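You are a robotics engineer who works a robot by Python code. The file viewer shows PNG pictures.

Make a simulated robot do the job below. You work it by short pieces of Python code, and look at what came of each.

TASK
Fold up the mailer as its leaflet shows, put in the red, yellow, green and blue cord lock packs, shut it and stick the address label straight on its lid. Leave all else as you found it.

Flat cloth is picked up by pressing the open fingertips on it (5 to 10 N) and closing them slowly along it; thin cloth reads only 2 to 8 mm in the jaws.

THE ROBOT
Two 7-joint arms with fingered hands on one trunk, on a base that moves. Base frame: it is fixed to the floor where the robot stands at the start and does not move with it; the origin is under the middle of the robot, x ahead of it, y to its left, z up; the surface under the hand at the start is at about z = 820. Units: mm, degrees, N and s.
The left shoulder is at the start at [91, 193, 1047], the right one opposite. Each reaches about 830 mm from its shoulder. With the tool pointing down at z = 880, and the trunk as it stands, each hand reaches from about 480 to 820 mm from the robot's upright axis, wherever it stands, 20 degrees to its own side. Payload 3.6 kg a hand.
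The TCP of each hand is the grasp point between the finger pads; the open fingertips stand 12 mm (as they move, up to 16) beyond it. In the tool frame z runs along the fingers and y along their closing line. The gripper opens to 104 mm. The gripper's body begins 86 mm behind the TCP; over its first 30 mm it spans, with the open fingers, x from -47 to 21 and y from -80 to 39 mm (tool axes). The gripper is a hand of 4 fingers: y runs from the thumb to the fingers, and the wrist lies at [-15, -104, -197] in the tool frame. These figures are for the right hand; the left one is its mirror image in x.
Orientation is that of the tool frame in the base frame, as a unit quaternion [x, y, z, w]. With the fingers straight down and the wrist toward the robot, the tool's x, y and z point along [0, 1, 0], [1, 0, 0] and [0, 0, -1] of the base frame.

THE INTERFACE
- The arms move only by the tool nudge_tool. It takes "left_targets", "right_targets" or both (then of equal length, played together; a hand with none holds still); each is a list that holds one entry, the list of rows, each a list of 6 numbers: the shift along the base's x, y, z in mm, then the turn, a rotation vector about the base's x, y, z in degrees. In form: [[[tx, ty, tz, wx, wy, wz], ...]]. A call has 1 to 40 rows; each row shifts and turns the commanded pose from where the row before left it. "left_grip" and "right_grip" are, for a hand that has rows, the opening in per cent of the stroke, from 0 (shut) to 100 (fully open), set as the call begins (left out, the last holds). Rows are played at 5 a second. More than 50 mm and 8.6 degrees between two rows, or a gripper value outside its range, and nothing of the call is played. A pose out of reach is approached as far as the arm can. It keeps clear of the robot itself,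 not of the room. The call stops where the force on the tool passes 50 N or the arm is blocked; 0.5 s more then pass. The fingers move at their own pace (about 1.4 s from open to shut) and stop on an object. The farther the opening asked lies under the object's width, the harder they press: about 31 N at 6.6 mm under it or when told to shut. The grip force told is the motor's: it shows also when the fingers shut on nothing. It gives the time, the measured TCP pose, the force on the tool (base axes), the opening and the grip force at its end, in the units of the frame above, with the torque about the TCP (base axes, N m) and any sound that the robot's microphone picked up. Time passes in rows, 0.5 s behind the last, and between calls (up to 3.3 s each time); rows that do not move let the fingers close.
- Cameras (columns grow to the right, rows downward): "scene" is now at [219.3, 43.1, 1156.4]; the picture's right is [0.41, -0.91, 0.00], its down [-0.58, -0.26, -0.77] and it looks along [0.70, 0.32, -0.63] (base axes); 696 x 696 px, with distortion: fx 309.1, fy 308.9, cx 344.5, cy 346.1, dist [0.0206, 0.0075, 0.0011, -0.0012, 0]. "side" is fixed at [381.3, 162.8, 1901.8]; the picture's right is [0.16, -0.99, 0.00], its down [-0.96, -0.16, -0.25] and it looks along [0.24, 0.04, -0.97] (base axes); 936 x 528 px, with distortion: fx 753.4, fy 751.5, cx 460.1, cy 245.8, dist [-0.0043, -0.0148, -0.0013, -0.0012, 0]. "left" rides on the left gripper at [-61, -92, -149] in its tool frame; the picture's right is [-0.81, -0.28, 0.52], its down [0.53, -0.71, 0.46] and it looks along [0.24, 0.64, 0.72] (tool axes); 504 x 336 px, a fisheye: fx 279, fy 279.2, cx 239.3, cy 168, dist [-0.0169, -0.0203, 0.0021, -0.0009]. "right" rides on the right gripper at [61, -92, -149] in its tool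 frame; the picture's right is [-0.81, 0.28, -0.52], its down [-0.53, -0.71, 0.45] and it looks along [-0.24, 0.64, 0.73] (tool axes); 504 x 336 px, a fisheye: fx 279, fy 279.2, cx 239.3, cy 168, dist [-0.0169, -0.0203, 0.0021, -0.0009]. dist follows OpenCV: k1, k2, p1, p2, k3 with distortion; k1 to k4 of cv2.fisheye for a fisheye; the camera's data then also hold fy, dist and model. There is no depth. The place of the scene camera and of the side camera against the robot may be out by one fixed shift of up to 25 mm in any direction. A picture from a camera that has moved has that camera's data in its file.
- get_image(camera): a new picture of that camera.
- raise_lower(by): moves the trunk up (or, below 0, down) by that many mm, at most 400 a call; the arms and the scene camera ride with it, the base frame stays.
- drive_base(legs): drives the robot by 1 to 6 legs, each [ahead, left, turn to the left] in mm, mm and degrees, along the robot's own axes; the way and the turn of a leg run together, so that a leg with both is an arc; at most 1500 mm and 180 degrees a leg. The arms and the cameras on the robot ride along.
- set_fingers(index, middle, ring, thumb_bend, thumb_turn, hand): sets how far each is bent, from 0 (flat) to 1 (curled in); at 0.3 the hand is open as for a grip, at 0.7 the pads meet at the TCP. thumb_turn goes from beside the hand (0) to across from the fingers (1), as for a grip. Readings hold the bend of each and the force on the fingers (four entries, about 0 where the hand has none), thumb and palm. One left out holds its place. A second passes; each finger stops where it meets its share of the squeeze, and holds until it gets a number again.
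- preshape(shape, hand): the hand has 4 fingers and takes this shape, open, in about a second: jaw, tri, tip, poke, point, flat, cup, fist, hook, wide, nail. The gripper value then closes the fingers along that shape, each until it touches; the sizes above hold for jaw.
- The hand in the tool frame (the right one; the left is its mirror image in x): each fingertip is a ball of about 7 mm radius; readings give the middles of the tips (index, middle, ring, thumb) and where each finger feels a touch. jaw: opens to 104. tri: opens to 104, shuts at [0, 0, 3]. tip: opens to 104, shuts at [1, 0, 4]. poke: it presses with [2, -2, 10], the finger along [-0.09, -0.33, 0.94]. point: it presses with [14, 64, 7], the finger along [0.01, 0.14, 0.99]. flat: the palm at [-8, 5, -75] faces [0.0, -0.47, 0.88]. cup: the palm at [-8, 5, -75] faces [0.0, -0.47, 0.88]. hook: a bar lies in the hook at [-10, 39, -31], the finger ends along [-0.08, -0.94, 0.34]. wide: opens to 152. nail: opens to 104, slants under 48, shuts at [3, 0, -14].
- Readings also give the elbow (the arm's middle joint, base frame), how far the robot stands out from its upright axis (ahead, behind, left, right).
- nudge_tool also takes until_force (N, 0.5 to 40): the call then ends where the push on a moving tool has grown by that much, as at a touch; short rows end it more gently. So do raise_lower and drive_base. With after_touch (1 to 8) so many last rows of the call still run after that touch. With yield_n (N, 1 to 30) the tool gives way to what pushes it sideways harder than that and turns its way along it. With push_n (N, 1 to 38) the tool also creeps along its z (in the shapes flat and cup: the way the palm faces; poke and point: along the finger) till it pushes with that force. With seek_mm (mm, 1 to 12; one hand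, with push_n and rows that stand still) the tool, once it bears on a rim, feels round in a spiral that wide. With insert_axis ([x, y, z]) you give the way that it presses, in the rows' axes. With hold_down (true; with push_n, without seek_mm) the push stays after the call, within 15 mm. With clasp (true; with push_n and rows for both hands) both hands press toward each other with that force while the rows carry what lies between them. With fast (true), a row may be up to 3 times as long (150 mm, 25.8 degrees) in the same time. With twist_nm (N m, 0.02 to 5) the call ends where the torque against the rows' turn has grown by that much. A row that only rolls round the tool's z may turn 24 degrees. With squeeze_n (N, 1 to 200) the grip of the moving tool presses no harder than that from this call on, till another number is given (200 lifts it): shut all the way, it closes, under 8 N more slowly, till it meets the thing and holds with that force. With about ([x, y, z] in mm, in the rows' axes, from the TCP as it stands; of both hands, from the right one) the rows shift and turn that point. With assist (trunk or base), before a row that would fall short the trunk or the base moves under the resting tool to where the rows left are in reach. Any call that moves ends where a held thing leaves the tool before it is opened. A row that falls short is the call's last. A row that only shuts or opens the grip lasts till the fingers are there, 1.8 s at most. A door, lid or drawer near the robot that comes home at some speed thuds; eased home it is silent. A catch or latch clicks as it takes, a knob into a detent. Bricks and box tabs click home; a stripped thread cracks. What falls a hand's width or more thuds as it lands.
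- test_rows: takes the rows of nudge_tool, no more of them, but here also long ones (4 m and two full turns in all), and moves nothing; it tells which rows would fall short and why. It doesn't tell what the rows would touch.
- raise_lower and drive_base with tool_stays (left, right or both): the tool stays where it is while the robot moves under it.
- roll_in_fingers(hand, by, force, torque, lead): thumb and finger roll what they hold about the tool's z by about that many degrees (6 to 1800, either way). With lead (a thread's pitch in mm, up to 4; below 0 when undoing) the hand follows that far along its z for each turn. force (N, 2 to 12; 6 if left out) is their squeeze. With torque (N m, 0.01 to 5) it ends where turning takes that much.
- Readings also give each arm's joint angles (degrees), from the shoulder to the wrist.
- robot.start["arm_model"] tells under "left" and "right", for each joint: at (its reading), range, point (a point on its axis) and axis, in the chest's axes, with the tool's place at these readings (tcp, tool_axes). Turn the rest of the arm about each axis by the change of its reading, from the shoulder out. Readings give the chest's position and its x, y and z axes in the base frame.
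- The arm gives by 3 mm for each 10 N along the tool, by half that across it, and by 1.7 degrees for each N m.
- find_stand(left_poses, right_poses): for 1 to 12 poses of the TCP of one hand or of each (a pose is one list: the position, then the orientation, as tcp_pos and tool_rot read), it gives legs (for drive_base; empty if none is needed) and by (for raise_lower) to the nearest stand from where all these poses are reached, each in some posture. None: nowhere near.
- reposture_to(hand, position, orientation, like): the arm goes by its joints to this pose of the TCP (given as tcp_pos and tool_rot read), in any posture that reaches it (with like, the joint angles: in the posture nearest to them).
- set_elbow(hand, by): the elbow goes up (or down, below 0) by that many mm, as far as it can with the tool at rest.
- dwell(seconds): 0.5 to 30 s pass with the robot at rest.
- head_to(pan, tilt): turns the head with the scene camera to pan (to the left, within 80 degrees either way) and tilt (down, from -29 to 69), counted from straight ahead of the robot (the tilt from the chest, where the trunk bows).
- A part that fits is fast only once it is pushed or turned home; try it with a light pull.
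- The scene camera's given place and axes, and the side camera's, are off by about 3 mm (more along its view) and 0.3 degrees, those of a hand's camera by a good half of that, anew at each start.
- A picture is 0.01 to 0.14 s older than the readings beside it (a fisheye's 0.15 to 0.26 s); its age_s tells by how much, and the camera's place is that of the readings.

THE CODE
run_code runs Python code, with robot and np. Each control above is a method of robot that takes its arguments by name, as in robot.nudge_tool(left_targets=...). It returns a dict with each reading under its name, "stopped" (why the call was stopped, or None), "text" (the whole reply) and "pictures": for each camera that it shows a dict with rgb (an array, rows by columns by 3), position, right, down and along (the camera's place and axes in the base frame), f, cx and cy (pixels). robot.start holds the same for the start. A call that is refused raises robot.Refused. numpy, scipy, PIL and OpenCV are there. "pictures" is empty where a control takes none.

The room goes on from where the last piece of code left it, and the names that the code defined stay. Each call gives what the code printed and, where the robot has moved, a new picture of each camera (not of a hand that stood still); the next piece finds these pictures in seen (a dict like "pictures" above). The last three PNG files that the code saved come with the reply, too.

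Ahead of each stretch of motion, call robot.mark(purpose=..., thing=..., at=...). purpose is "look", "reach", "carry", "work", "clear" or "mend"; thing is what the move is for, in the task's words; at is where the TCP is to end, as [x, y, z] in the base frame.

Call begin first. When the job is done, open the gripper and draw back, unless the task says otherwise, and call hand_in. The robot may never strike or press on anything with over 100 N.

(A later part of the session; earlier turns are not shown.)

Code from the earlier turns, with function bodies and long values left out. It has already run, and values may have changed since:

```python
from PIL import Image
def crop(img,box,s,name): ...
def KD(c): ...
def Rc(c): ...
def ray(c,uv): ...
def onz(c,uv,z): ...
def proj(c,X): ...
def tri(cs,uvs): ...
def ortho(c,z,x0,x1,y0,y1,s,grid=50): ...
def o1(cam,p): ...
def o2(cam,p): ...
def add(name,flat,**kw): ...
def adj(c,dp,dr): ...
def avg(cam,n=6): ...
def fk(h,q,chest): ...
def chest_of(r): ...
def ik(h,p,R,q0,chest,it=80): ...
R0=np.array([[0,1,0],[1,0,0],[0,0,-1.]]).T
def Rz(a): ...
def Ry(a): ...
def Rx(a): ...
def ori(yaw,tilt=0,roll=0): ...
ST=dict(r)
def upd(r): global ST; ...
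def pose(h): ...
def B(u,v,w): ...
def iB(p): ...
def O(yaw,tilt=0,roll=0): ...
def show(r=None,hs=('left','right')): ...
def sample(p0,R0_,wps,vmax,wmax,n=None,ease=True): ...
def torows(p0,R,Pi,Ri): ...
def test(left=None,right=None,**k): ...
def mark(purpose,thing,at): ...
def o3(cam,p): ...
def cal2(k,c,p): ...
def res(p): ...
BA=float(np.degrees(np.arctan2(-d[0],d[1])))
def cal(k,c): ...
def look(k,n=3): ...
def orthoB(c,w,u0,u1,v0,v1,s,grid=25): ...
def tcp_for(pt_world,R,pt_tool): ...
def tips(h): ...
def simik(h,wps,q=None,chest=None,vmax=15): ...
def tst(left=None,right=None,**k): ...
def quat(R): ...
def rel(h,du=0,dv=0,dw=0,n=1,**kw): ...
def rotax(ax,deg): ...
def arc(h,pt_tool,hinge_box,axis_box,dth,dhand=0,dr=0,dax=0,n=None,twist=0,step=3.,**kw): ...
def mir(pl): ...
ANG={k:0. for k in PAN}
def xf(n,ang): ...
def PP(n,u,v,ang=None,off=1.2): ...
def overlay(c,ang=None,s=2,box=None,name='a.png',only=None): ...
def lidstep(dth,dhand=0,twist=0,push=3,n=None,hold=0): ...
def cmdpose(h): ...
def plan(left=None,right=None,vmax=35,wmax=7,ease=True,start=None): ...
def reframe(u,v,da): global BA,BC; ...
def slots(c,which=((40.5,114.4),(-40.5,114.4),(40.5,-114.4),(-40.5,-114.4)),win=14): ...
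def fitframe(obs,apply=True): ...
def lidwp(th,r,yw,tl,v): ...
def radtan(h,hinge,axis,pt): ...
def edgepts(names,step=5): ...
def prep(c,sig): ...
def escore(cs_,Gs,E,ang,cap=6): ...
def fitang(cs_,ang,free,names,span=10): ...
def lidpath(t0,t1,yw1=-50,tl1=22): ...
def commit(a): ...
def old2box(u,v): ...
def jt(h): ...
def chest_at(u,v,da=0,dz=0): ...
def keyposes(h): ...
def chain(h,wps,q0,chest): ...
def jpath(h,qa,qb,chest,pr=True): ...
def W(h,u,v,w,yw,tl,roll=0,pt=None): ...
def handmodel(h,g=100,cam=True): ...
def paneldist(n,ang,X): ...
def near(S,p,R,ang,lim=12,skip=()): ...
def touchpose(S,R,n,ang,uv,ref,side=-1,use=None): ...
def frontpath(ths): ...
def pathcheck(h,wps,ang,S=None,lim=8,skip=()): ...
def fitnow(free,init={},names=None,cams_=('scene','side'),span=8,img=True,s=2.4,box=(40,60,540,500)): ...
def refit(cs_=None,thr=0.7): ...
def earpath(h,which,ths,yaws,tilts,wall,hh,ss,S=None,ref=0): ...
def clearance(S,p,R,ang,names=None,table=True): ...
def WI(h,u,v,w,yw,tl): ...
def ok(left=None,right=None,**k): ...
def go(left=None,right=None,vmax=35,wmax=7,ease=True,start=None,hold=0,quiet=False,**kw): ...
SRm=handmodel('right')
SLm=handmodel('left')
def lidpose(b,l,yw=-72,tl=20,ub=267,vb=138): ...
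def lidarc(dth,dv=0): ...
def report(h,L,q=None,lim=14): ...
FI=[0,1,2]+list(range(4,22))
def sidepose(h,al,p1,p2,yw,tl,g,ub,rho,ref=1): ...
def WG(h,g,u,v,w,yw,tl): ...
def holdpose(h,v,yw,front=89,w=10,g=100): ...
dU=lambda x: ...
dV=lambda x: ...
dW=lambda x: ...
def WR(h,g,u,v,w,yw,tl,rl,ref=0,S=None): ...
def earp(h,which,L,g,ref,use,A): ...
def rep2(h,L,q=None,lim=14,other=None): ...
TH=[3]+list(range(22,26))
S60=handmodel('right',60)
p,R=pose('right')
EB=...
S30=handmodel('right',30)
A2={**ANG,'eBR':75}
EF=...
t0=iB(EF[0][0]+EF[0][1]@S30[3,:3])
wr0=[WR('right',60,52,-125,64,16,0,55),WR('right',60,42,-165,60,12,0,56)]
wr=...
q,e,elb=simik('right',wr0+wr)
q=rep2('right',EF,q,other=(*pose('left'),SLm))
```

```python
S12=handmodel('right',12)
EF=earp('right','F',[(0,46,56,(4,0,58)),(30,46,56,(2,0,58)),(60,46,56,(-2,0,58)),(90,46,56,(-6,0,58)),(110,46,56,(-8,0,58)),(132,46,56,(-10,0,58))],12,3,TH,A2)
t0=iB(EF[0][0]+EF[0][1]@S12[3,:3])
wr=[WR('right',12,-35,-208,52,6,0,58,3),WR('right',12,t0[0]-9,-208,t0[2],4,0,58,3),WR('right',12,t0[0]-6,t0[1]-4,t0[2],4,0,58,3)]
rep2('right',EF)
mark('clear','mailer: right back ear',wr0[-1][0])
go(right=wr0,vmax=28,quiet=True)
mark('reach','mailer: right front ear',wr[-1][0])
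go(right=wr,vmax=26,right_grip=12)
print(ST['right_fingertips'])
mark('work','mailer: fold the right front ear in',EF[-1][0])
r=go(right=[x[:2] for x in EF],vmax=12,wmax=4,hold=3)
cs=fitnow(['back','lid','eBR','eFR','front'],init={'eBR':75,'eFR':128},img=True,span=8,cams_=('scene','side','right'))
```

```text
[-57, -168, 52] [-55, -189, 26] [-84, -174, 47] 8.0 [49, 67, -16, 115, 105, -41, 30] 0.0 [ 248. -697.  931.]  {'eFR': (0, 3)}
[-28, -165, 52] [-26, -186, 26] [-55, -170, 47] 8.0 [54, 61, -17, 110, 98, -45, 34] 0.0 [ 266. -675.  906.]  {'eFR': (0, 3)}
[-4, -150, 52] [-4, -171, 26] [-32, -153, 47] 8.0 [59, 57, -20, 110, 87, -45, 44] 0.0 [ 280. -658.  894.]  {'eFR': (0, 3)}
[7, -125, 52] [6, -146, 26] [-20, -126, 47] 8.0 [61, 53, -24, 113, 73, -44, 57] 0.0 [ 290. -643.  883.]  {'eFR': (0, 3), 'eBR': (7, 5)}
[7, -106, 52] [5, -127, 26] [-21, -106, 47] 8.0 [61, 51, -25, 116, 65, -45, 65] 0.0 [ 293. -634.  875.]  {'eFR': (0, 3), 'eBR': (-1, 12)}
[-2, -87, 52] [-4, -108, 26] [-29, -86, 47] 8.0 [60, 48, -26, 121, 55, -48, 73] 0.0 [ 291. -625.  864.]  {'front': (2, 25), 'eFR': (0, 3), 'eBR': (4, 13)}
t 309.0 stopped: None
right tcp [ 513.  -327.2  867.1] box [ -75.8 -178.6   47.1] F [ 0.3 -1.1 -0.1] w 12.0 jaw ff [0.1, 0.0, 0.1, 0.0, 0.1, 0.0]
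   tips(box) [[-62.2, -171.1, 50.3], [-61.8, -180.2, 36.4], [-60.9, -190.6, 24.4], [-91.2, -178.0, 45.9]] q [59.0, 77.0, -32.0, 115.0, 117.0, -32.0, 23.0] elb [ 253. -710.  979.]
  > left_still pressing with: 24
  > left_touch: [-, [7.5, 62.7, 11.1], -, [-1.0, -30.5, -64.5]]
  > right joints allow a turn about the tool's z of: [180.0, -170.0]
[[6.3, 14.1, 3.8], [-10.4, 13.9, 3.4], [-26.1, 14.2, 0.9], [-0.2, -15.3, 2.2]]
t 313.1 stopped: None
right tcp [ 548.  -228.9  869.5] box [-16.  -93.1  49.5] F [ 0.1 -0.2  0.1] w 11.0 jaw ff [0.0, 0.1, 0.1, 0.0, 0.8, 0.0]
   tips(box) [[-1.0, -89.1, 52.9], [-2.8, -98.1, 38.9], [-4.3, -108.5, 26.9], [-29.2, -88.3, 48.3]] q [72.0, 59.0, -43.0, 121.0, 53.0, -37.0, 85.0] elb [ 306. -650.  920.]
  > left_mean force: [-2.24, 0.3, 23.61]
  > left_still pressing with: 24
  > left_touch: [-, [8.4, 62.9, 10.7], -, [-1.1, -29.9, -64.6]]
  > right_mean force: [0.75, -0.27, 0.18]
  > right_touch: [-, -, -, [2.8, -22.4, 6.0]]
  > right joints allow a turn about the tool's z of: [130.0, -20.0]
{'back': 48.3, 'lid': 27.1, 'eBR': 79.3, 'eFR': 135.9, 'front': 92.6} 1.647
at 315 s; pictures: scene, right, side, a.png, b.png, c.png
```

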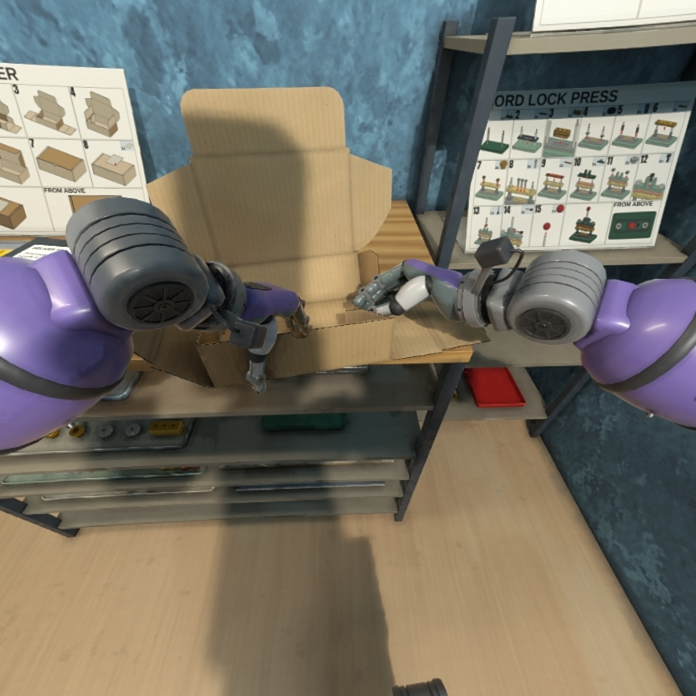

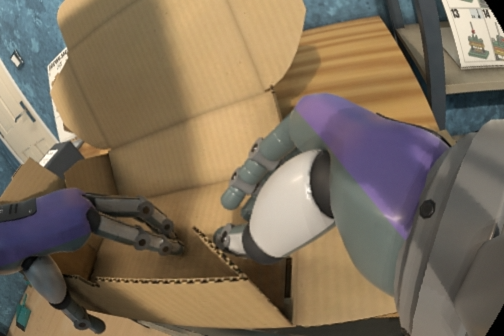

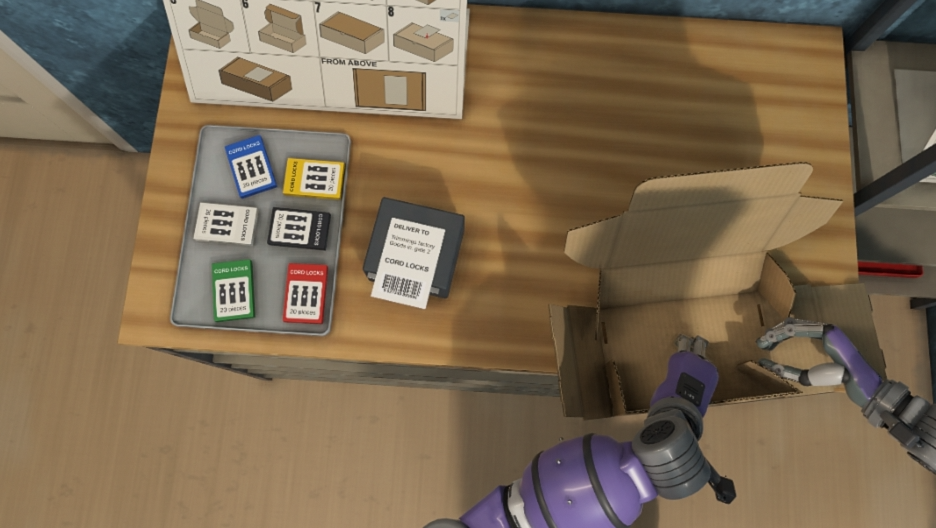

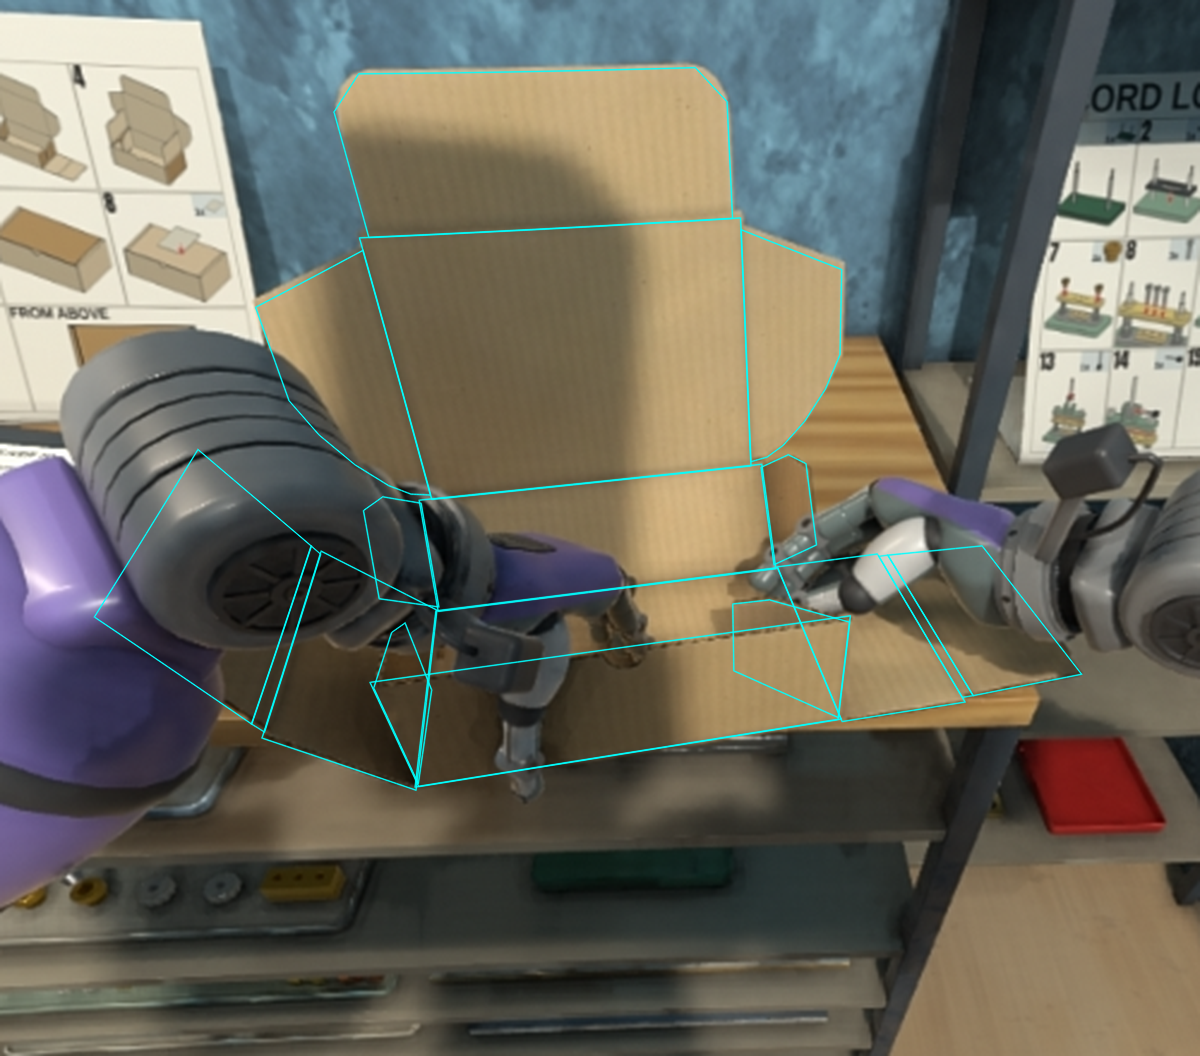

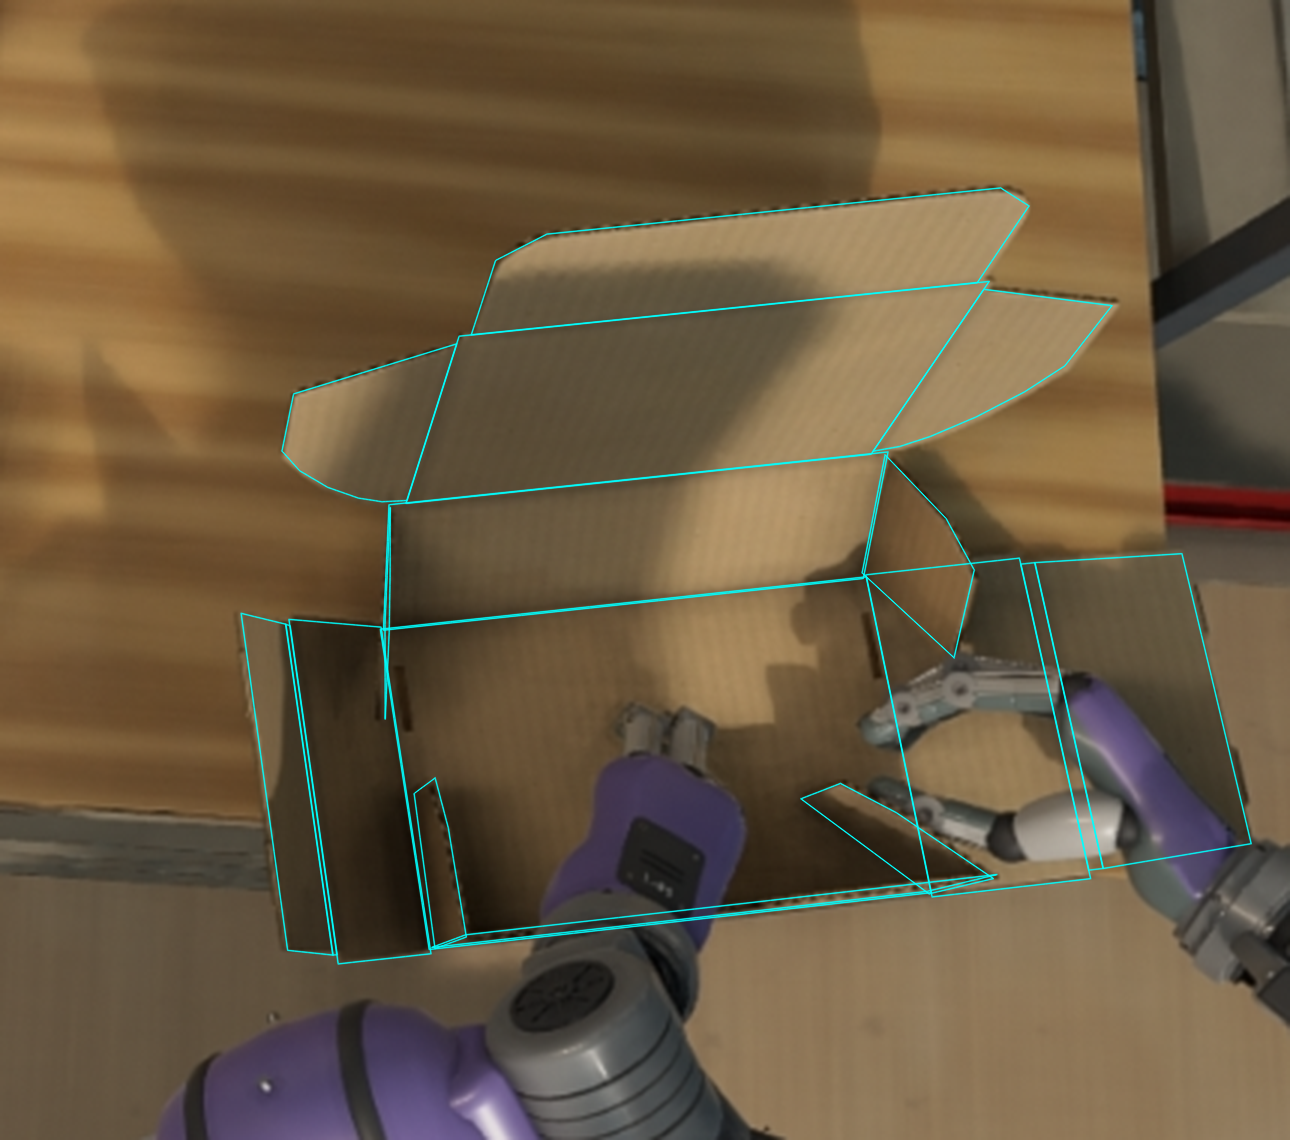

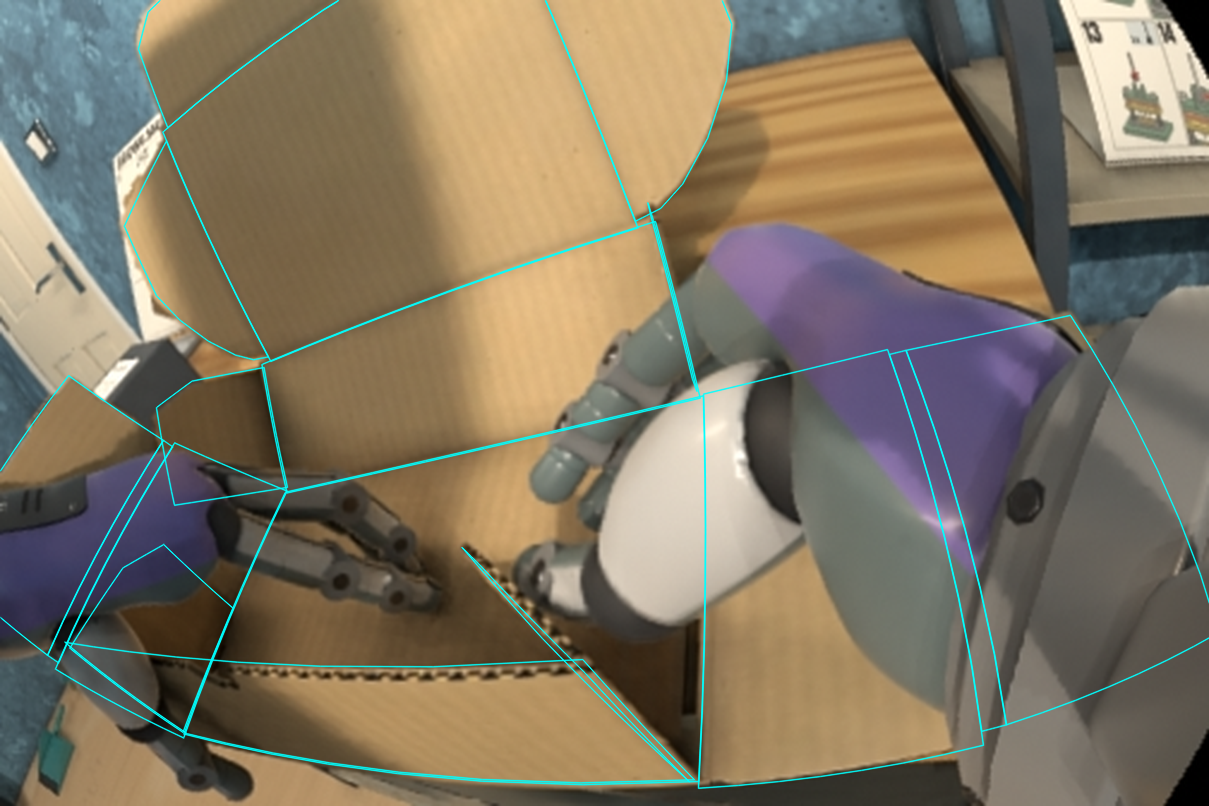

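```python
wr0=[WR('right',12,-22,-125,48,-5,0,58,3),WR('right',12,-14,-160,50,0,0,60,3)]
wr=[(B(30,-178,52),O(10,0,62))]
mark('clear','mailer: right front ear',wr0[-1][0])
go(right=wr0,vmax=24,quiet=True)
mark('reach','mailer: front and back walls',wr[-1][0])
go(right=wr,vmax=16,right_grip=100,quiet=True)
r=upd(robot.preshape(shape='wide',hand='right')); show(r,['right'])
print(r['right_fingertips'],{k:r[k] for k in r if 'bend' in k})
cs=fitnow(['back','lid','eBR','eFR'],init={'eFR':77},img=True,span=6,cams_=('scene','side','right'))
```

```text
t 319.7 stopped: None
right tcp [ 614.  -299.2  873.6] box [  29.  -178.4   53.6] F [ 1.1 -0.2  0.7] w 150.8 wide ff [0.1, 0.0, 0.0, 0.0, 0.0, 0.0]
   tips(box) [[111.3, -173.7, 65.5], [111.4, -180.1, 49.2], [111.5, -189.6, 35.0], [-50.1, -204.8, 59.5]] q [80.0, 54.0, -40.0, 83.0, 118.0, -53.0, 12.0] elb [ 335. -627.  929.]
  > left_still pressing with: 24
  > left_touch: [-, [7.6, 62.1, 11.2], -, [-1.0, -30.3, -65.2]]
[[6.2, 81.8, -14.1], [-11.2, 80.9, -12.1], [-28.1, 79.4, -13.7], [-0.8, -82.5, -13.6]] {'left_bend': [0.31, 0.3, 0.3, 0.38, 0.97], 'right_bend': [0.14, 0.17, 0.15, 0.0, 1.0]}
{'back': 47.8, 'lid': 27.0, 'eBR': 64.2, 'eFR': 92.0} 1.699
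at 322 s; pictures: scene, right, side, a.png, b.png, c.png
```

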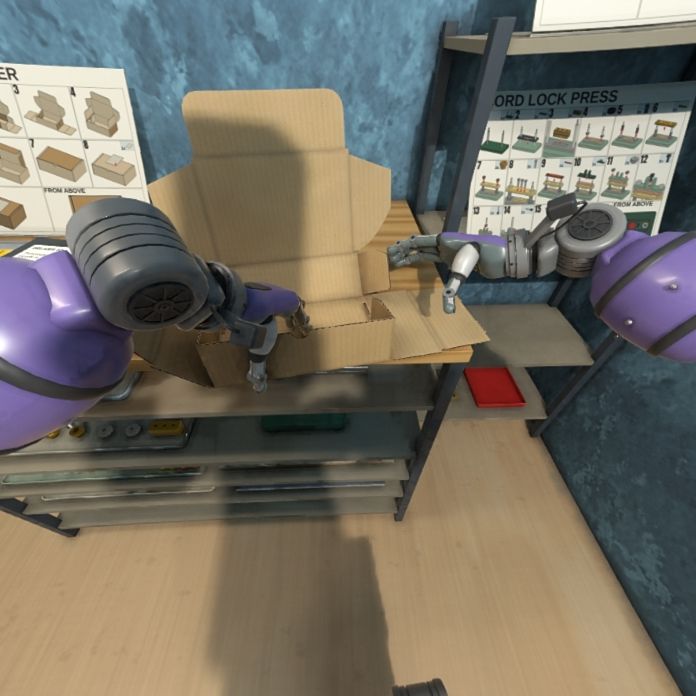

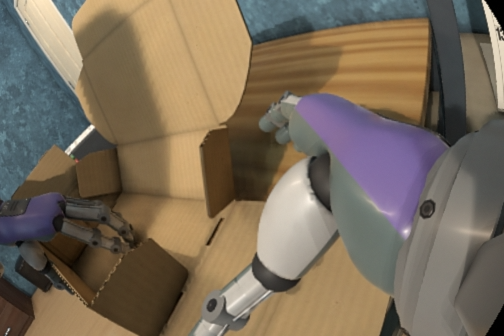

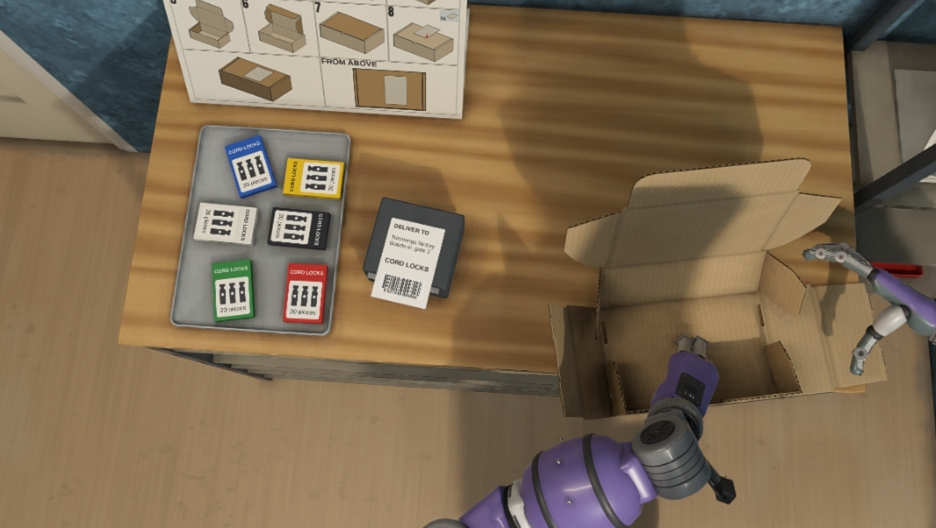

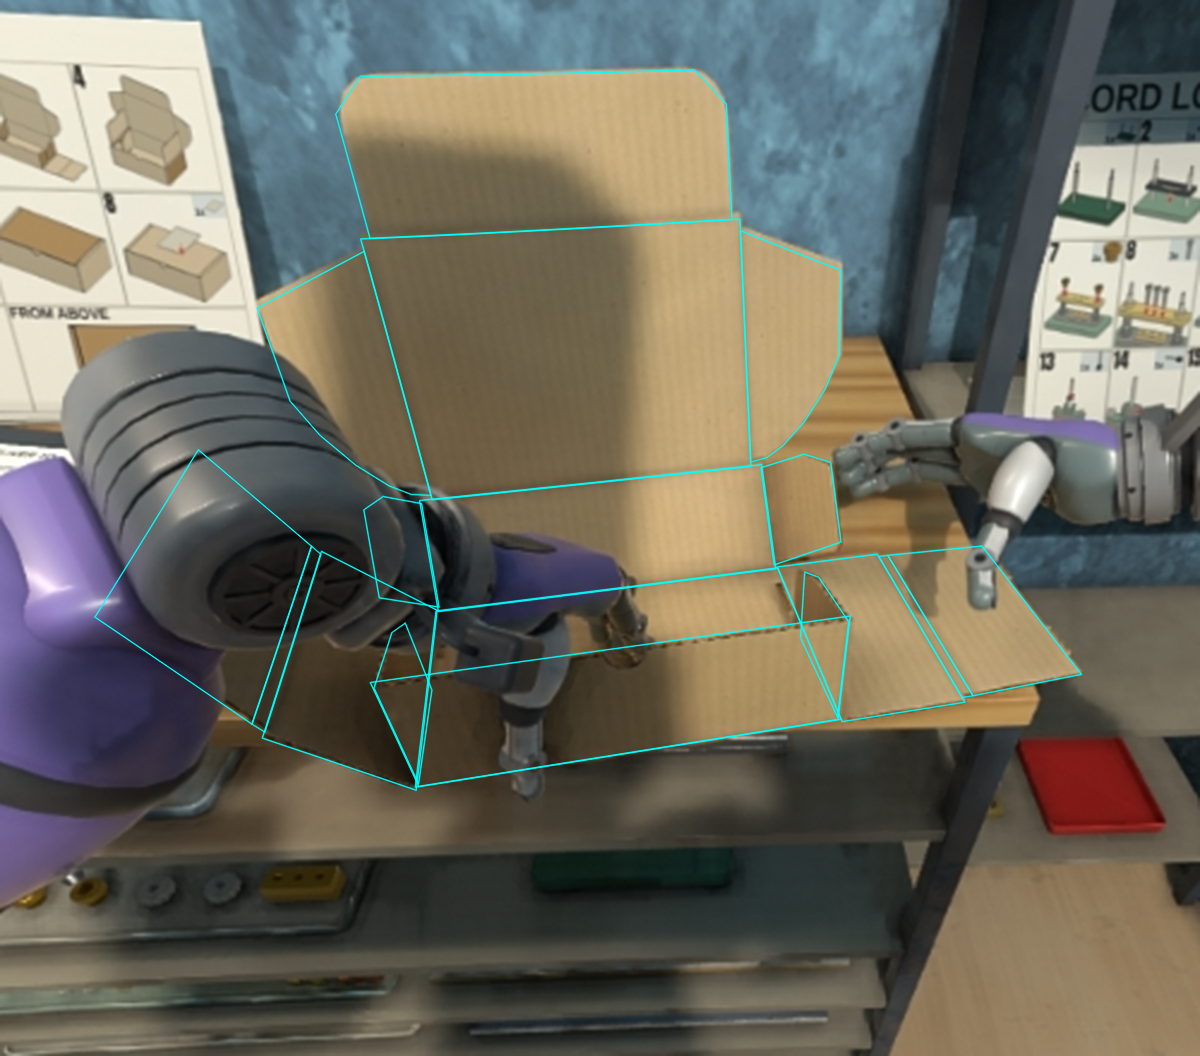

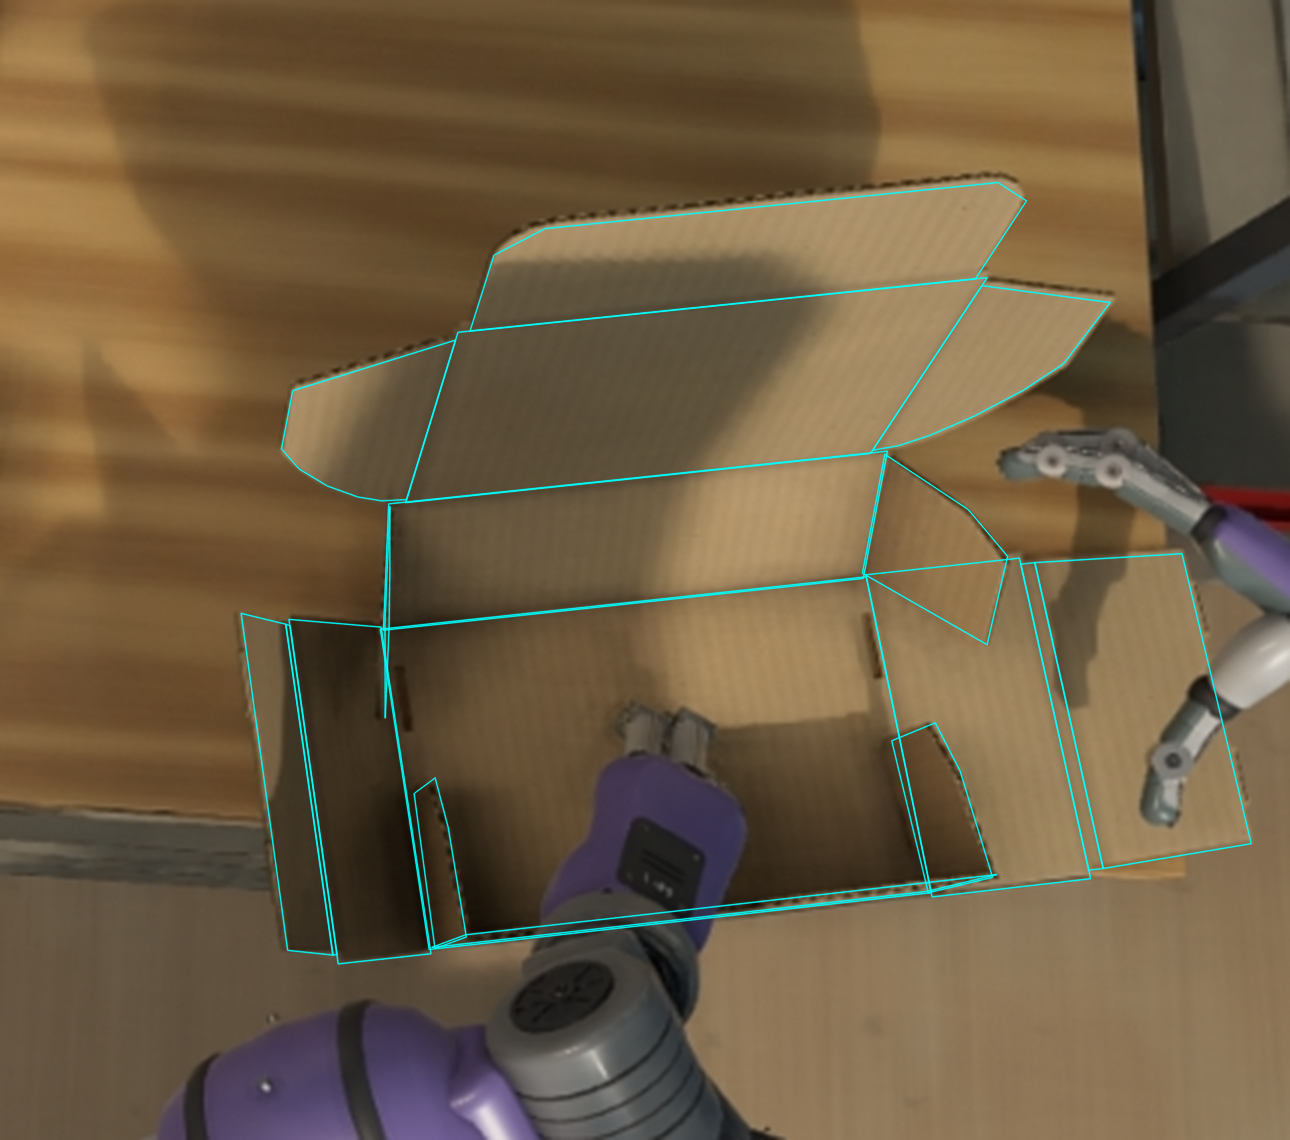

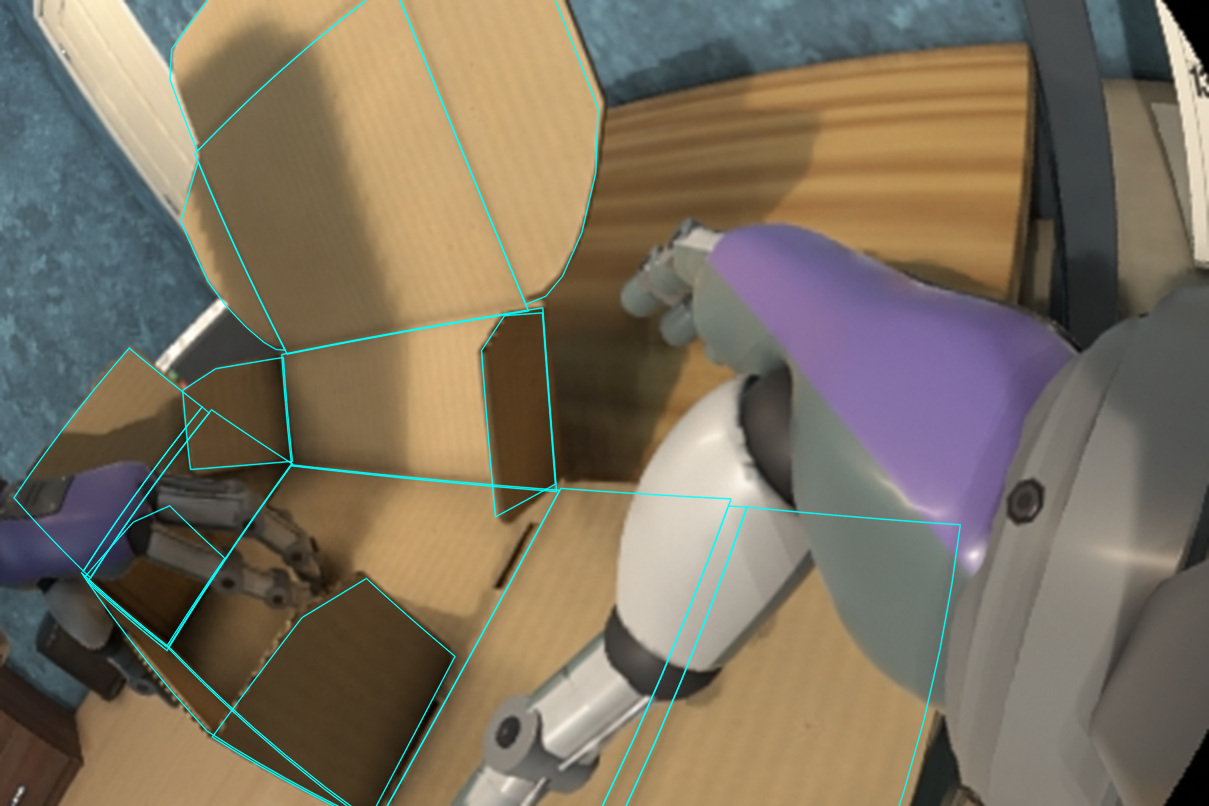

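```python
c=cs[1]; p,R=pose('right')
def intool(c,px,x0,p,R):
    d=np.array(ray(c,np.array(px,float))).reshape(-1)[-3:]; o=np.array(c['position']); dt=R.T@d; ot=R.T@(o-p); t=(x0-ot[0])/dt[0]; return (ot+t*dt).round(1)
for nm,(x,y),x0 in [('ttip',(1160,808),-0.8),('tIP',(1172,760),7),('tMCP',(1212,698),3),('tbase',(1268,640),5),('itip',(1015,463),6),('iDIP',(1052,461),14),('iPIP',(1114,470),16),('iMCP',(1212,522),15)]:
    print(nm,intool(c,(470+(x+.5)/3-.5,100+(y+.5)/3-.5),x0,p,R))
Image.fromarray(c['rgb']).crop((780,215,936,395)).resize((936,1080),Image.LANCZOS).save('a.png')
Image.fromarray(cs[0]['rgb']).crop((370,200,540,330)).resize((1190,910),Image.LANCZOS).save('b.png')
```

```text
ttip [ -0.8 -83.7 -14.5]
tIP [  7.  -64.7 -26.6]
tMCP [  3.  -43.9 -51.6]
tbase [  5.  -26.8 -81.4]
itip [  6.   82.7 -13.2]
iDIP [ 14.   77.4 -28. ]
iPIP [ 16.   64.4 -50.3]
iMCP [ 15.   29.1 -78.8]
at 322 s; pictures: a.png, b.png
```

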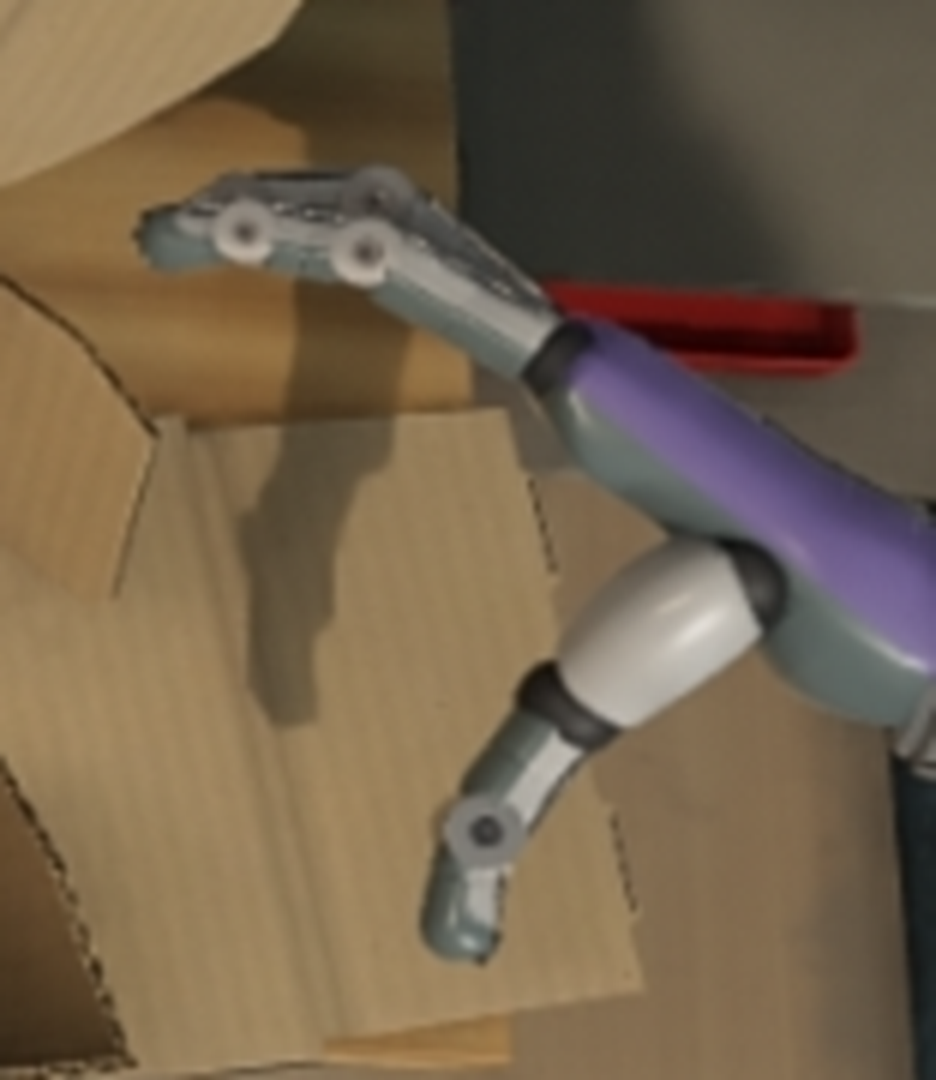

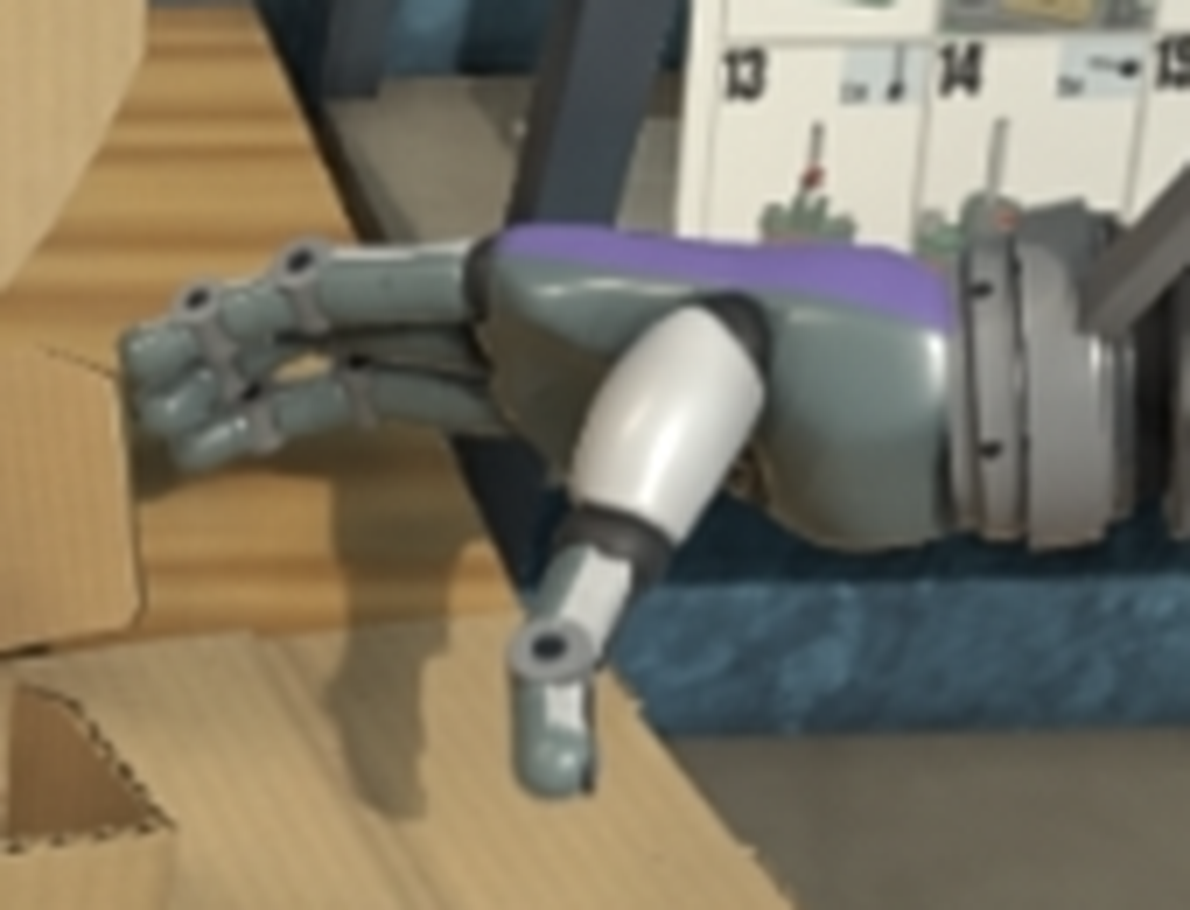

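```python
def OM(rho,pitch=10,yaw=0,sg=-1): return Rz(BA)@Ry(rho)@Rz(yaw)@Rx(-sg*(90-pitch))@R0
def backpose(b,rho,hh,vv=-103,pitch=10,yaw=0):
    a={**ANG,'back':b}; R=OM(rho,pitch,yaw); p,d=touchpose(SRm,R,'back',a,(76+hh,vv),0,use=FI); return p,R,a,d,SRm
BP=[backpose(*x) for x in [(47,34,62),(60,27,63),(75,17,65),(84,12,67),(90,8,68)]]
t0=iB(BP[0][0]+BP[0][1]@SRm[0,:3]); print(t0)
n0=np.array([np.sin(np.radians(47)),0,-np.cos(np.radians(47))])
def WM(u,v,w,rho,pitch=10,yaw=0,ref=0): R=OM(rho,pitch,yaw); return (B(u,v,w)-R@SRm[ref,:3],R)
wr=[WM(t0[0]+6,-165,t0[2]+8,22,16,4),WM(t0[0]+8,-130,t0[2]+1,34),WM(t0[0]+7,t0[1],t0[2],34)]
pathcheck('right',wr,ANG,SRm,lim=14)
q,e,elb=simik('right',wr); print(q,e,elb)
q=rep2('right',BP,q,other=(*pose('left'),SLm))
print(near(SLm,*pose('left'),{**ANG,'back':92},40))
tst(right=wr+[x[:2] for x in BP],vmax=30)
print([clearance(SLm,*pose('left'),{**ANG,'back':92,'lid':l},['lid','tuck','dL']) for l in (20,30)])
print(iB(PP('dL',219,175,{**ANG,'back':91})).round(),iB(PP('iL',70,276)).round(),iB(PP('iL',74,203)).round())
```

```text
[ 124.13 -103.     41.09]
right near: {'table': (5, 17, 0.85), 'back': (6, 0, 0.85), 'eBR': (8, 0, 0.85), 'dR': (11, 0, 0.85), 'lid': (9, 0, 0.85)}
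[ 82.  35. -29.  77.  94. -65.  63.] 0.0 [ 370. -546.  890.]
[124, -103, 41] [107, -112, 12] [23, -105, 102] 8.0 [81, 36, -28, 79, 94, -65, 64] 0.0 [ 365. -551.  888.] 87.0 {'back': (0, 0), 'lid': (8, 4), 'eBR': (4, 4), 'dR': (11, 4), 'table': (5, 17)}
[114, -103, 52] [101, -112, 21] [6, -105, 100] 8.0 [76, 37, -25, 85, 93, -60, 61] 0.0 [ 350. -562.  874.] 82.0 {'back': (0, 0), 'lid': (7, 4), 'eBR': (5, 4), 'dR': (10, 4)}
[101, -103, 62] [93, -112, 29] [-14, -105, 90] 8.0 [69, 37, -20, 92, 92, -55, 53] 0.0 [ 327. -571.  854.] 78.0 {'back': (0, 0), 'lid': (6, 0), 'eBR': (4, 2), 'dR': (9, 4)}
[92, -103, 67] [87, -112, 34] [-24, -105, 85] 9.5 [65, 37, -17, 95, 92, -53, 48] 0.0 [ 314. -572.  843.] 78.0 {'back': (0, 2), 'lid': (5, 0), 'eFR': (11, 22), 'eBR': (3, 2), 'dR': (9, 4)}
[86, -103, 69] [84, -112, 36] [-31, -105, 79] 10.5 [62, 36, -15, 97, 93, -51, 44] 0.0 [ 305. -572.  834.] 78.0 {'back': (0, 2), 'lid': (5, 0), 'eFR': (5, 22), 'eBR': (3, 2), 'dR': (9, 4)}
{'base': (1, 1), 'front': (6, 26), 'table': (3, 1)}
14 ['every row is in reach']
[{'lid': (49, 19), 'tuck': (88, 35), 'dL': (84, 31), 'table': (3, 1), 'printer': (288, 32), 'label': (310, 35), 'post': (332, 7), 'leaflet': (447, 19)}, {'lid': (44, 31), 'tuck': (53, 35), 'dL': (72, 34), 'table': (3, 1), 'printer': (288, 32), 'label': (310, 35), 'post': (332, 7), 'leaflet': (447, 19)}]
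[ 41. 175. 136.] [ 70. 204. 130.] [ 74. 175.  63.]
at 324 s; pictures: scene, side
```

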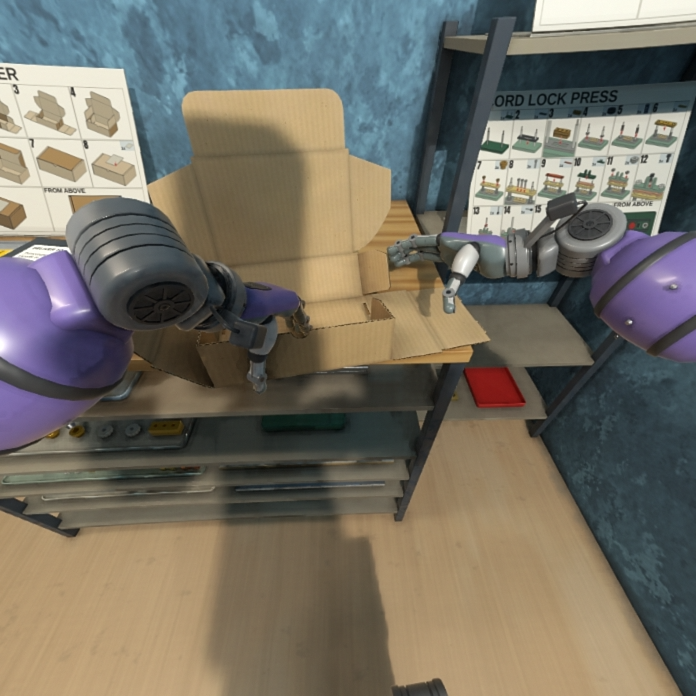

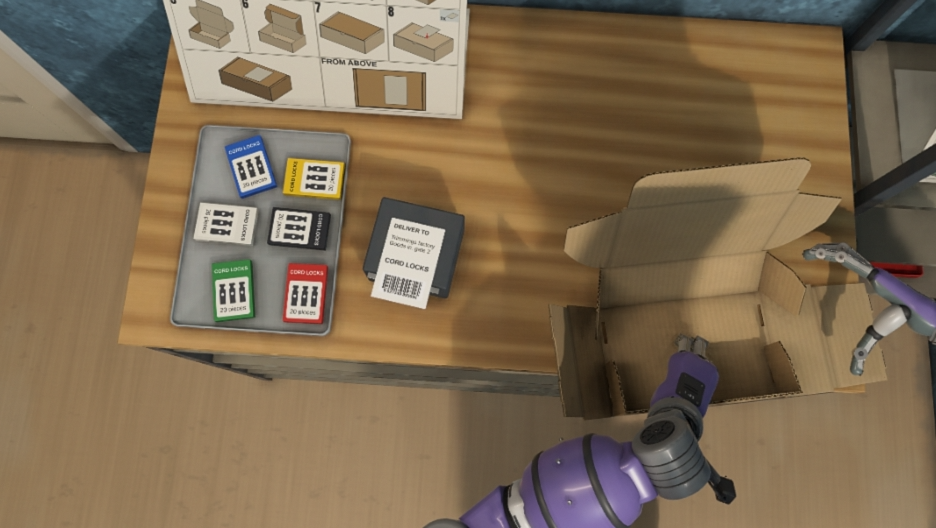

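```python
mark('reach','mailer: back wall',wr[1][0])
r=go(right=[wr[0],WM(t0[0]+8,-135,t0[2]+2,34)],vmax=18,wmax=6,right_grip=68)
print(r['right_fingertips'],r['right_bend'])
cs=fitnow(['back','lid','eBR'],img=True,span=3,cams_=('scene','side','right'))
```

```text
t 326.7 stopped: None
right tcp [ 653.6 -248.3  890. ] box [  80.7 -139.8   70. ] F [0.2 0.5 0.1] w 103.6 wide ff [0.0, 0.0, 0.1, 0.0, 0.0, 0.1]
   tips(box) [[128.5, -135.3, 44.5], [123.3, -137.7, 27.2], [114.2, -143.8, 14.0], [32.3, -138.2, 102.8]] q [94.0, 47.0, -52.0, 74.0, 116.0, -55.0, 55.0] elb [ 377. -586.  943.]
  > left_still pressing with: 24
  > left_touch: [-, [8.4, 63.0, 12.0], -, [0.5, -30.1, -65.0]]
  > right joints allow a turn about the tool's z of: [60.0, -80.0]
[[6.3, 53.9, 3.4], [-11.1, 59.3, 4.1], [-28.0, 59.1, 0.9], [0.5, -58.4, 1.5]] [0.32, 0.3, 0.3, 0.33, 0.97]
{'back': 51.4, 'lid': 22.5, 'eBR': 66.8} 1.485
at 329 s; pictures: scene, right, side, a.png, b.png, c.png
```

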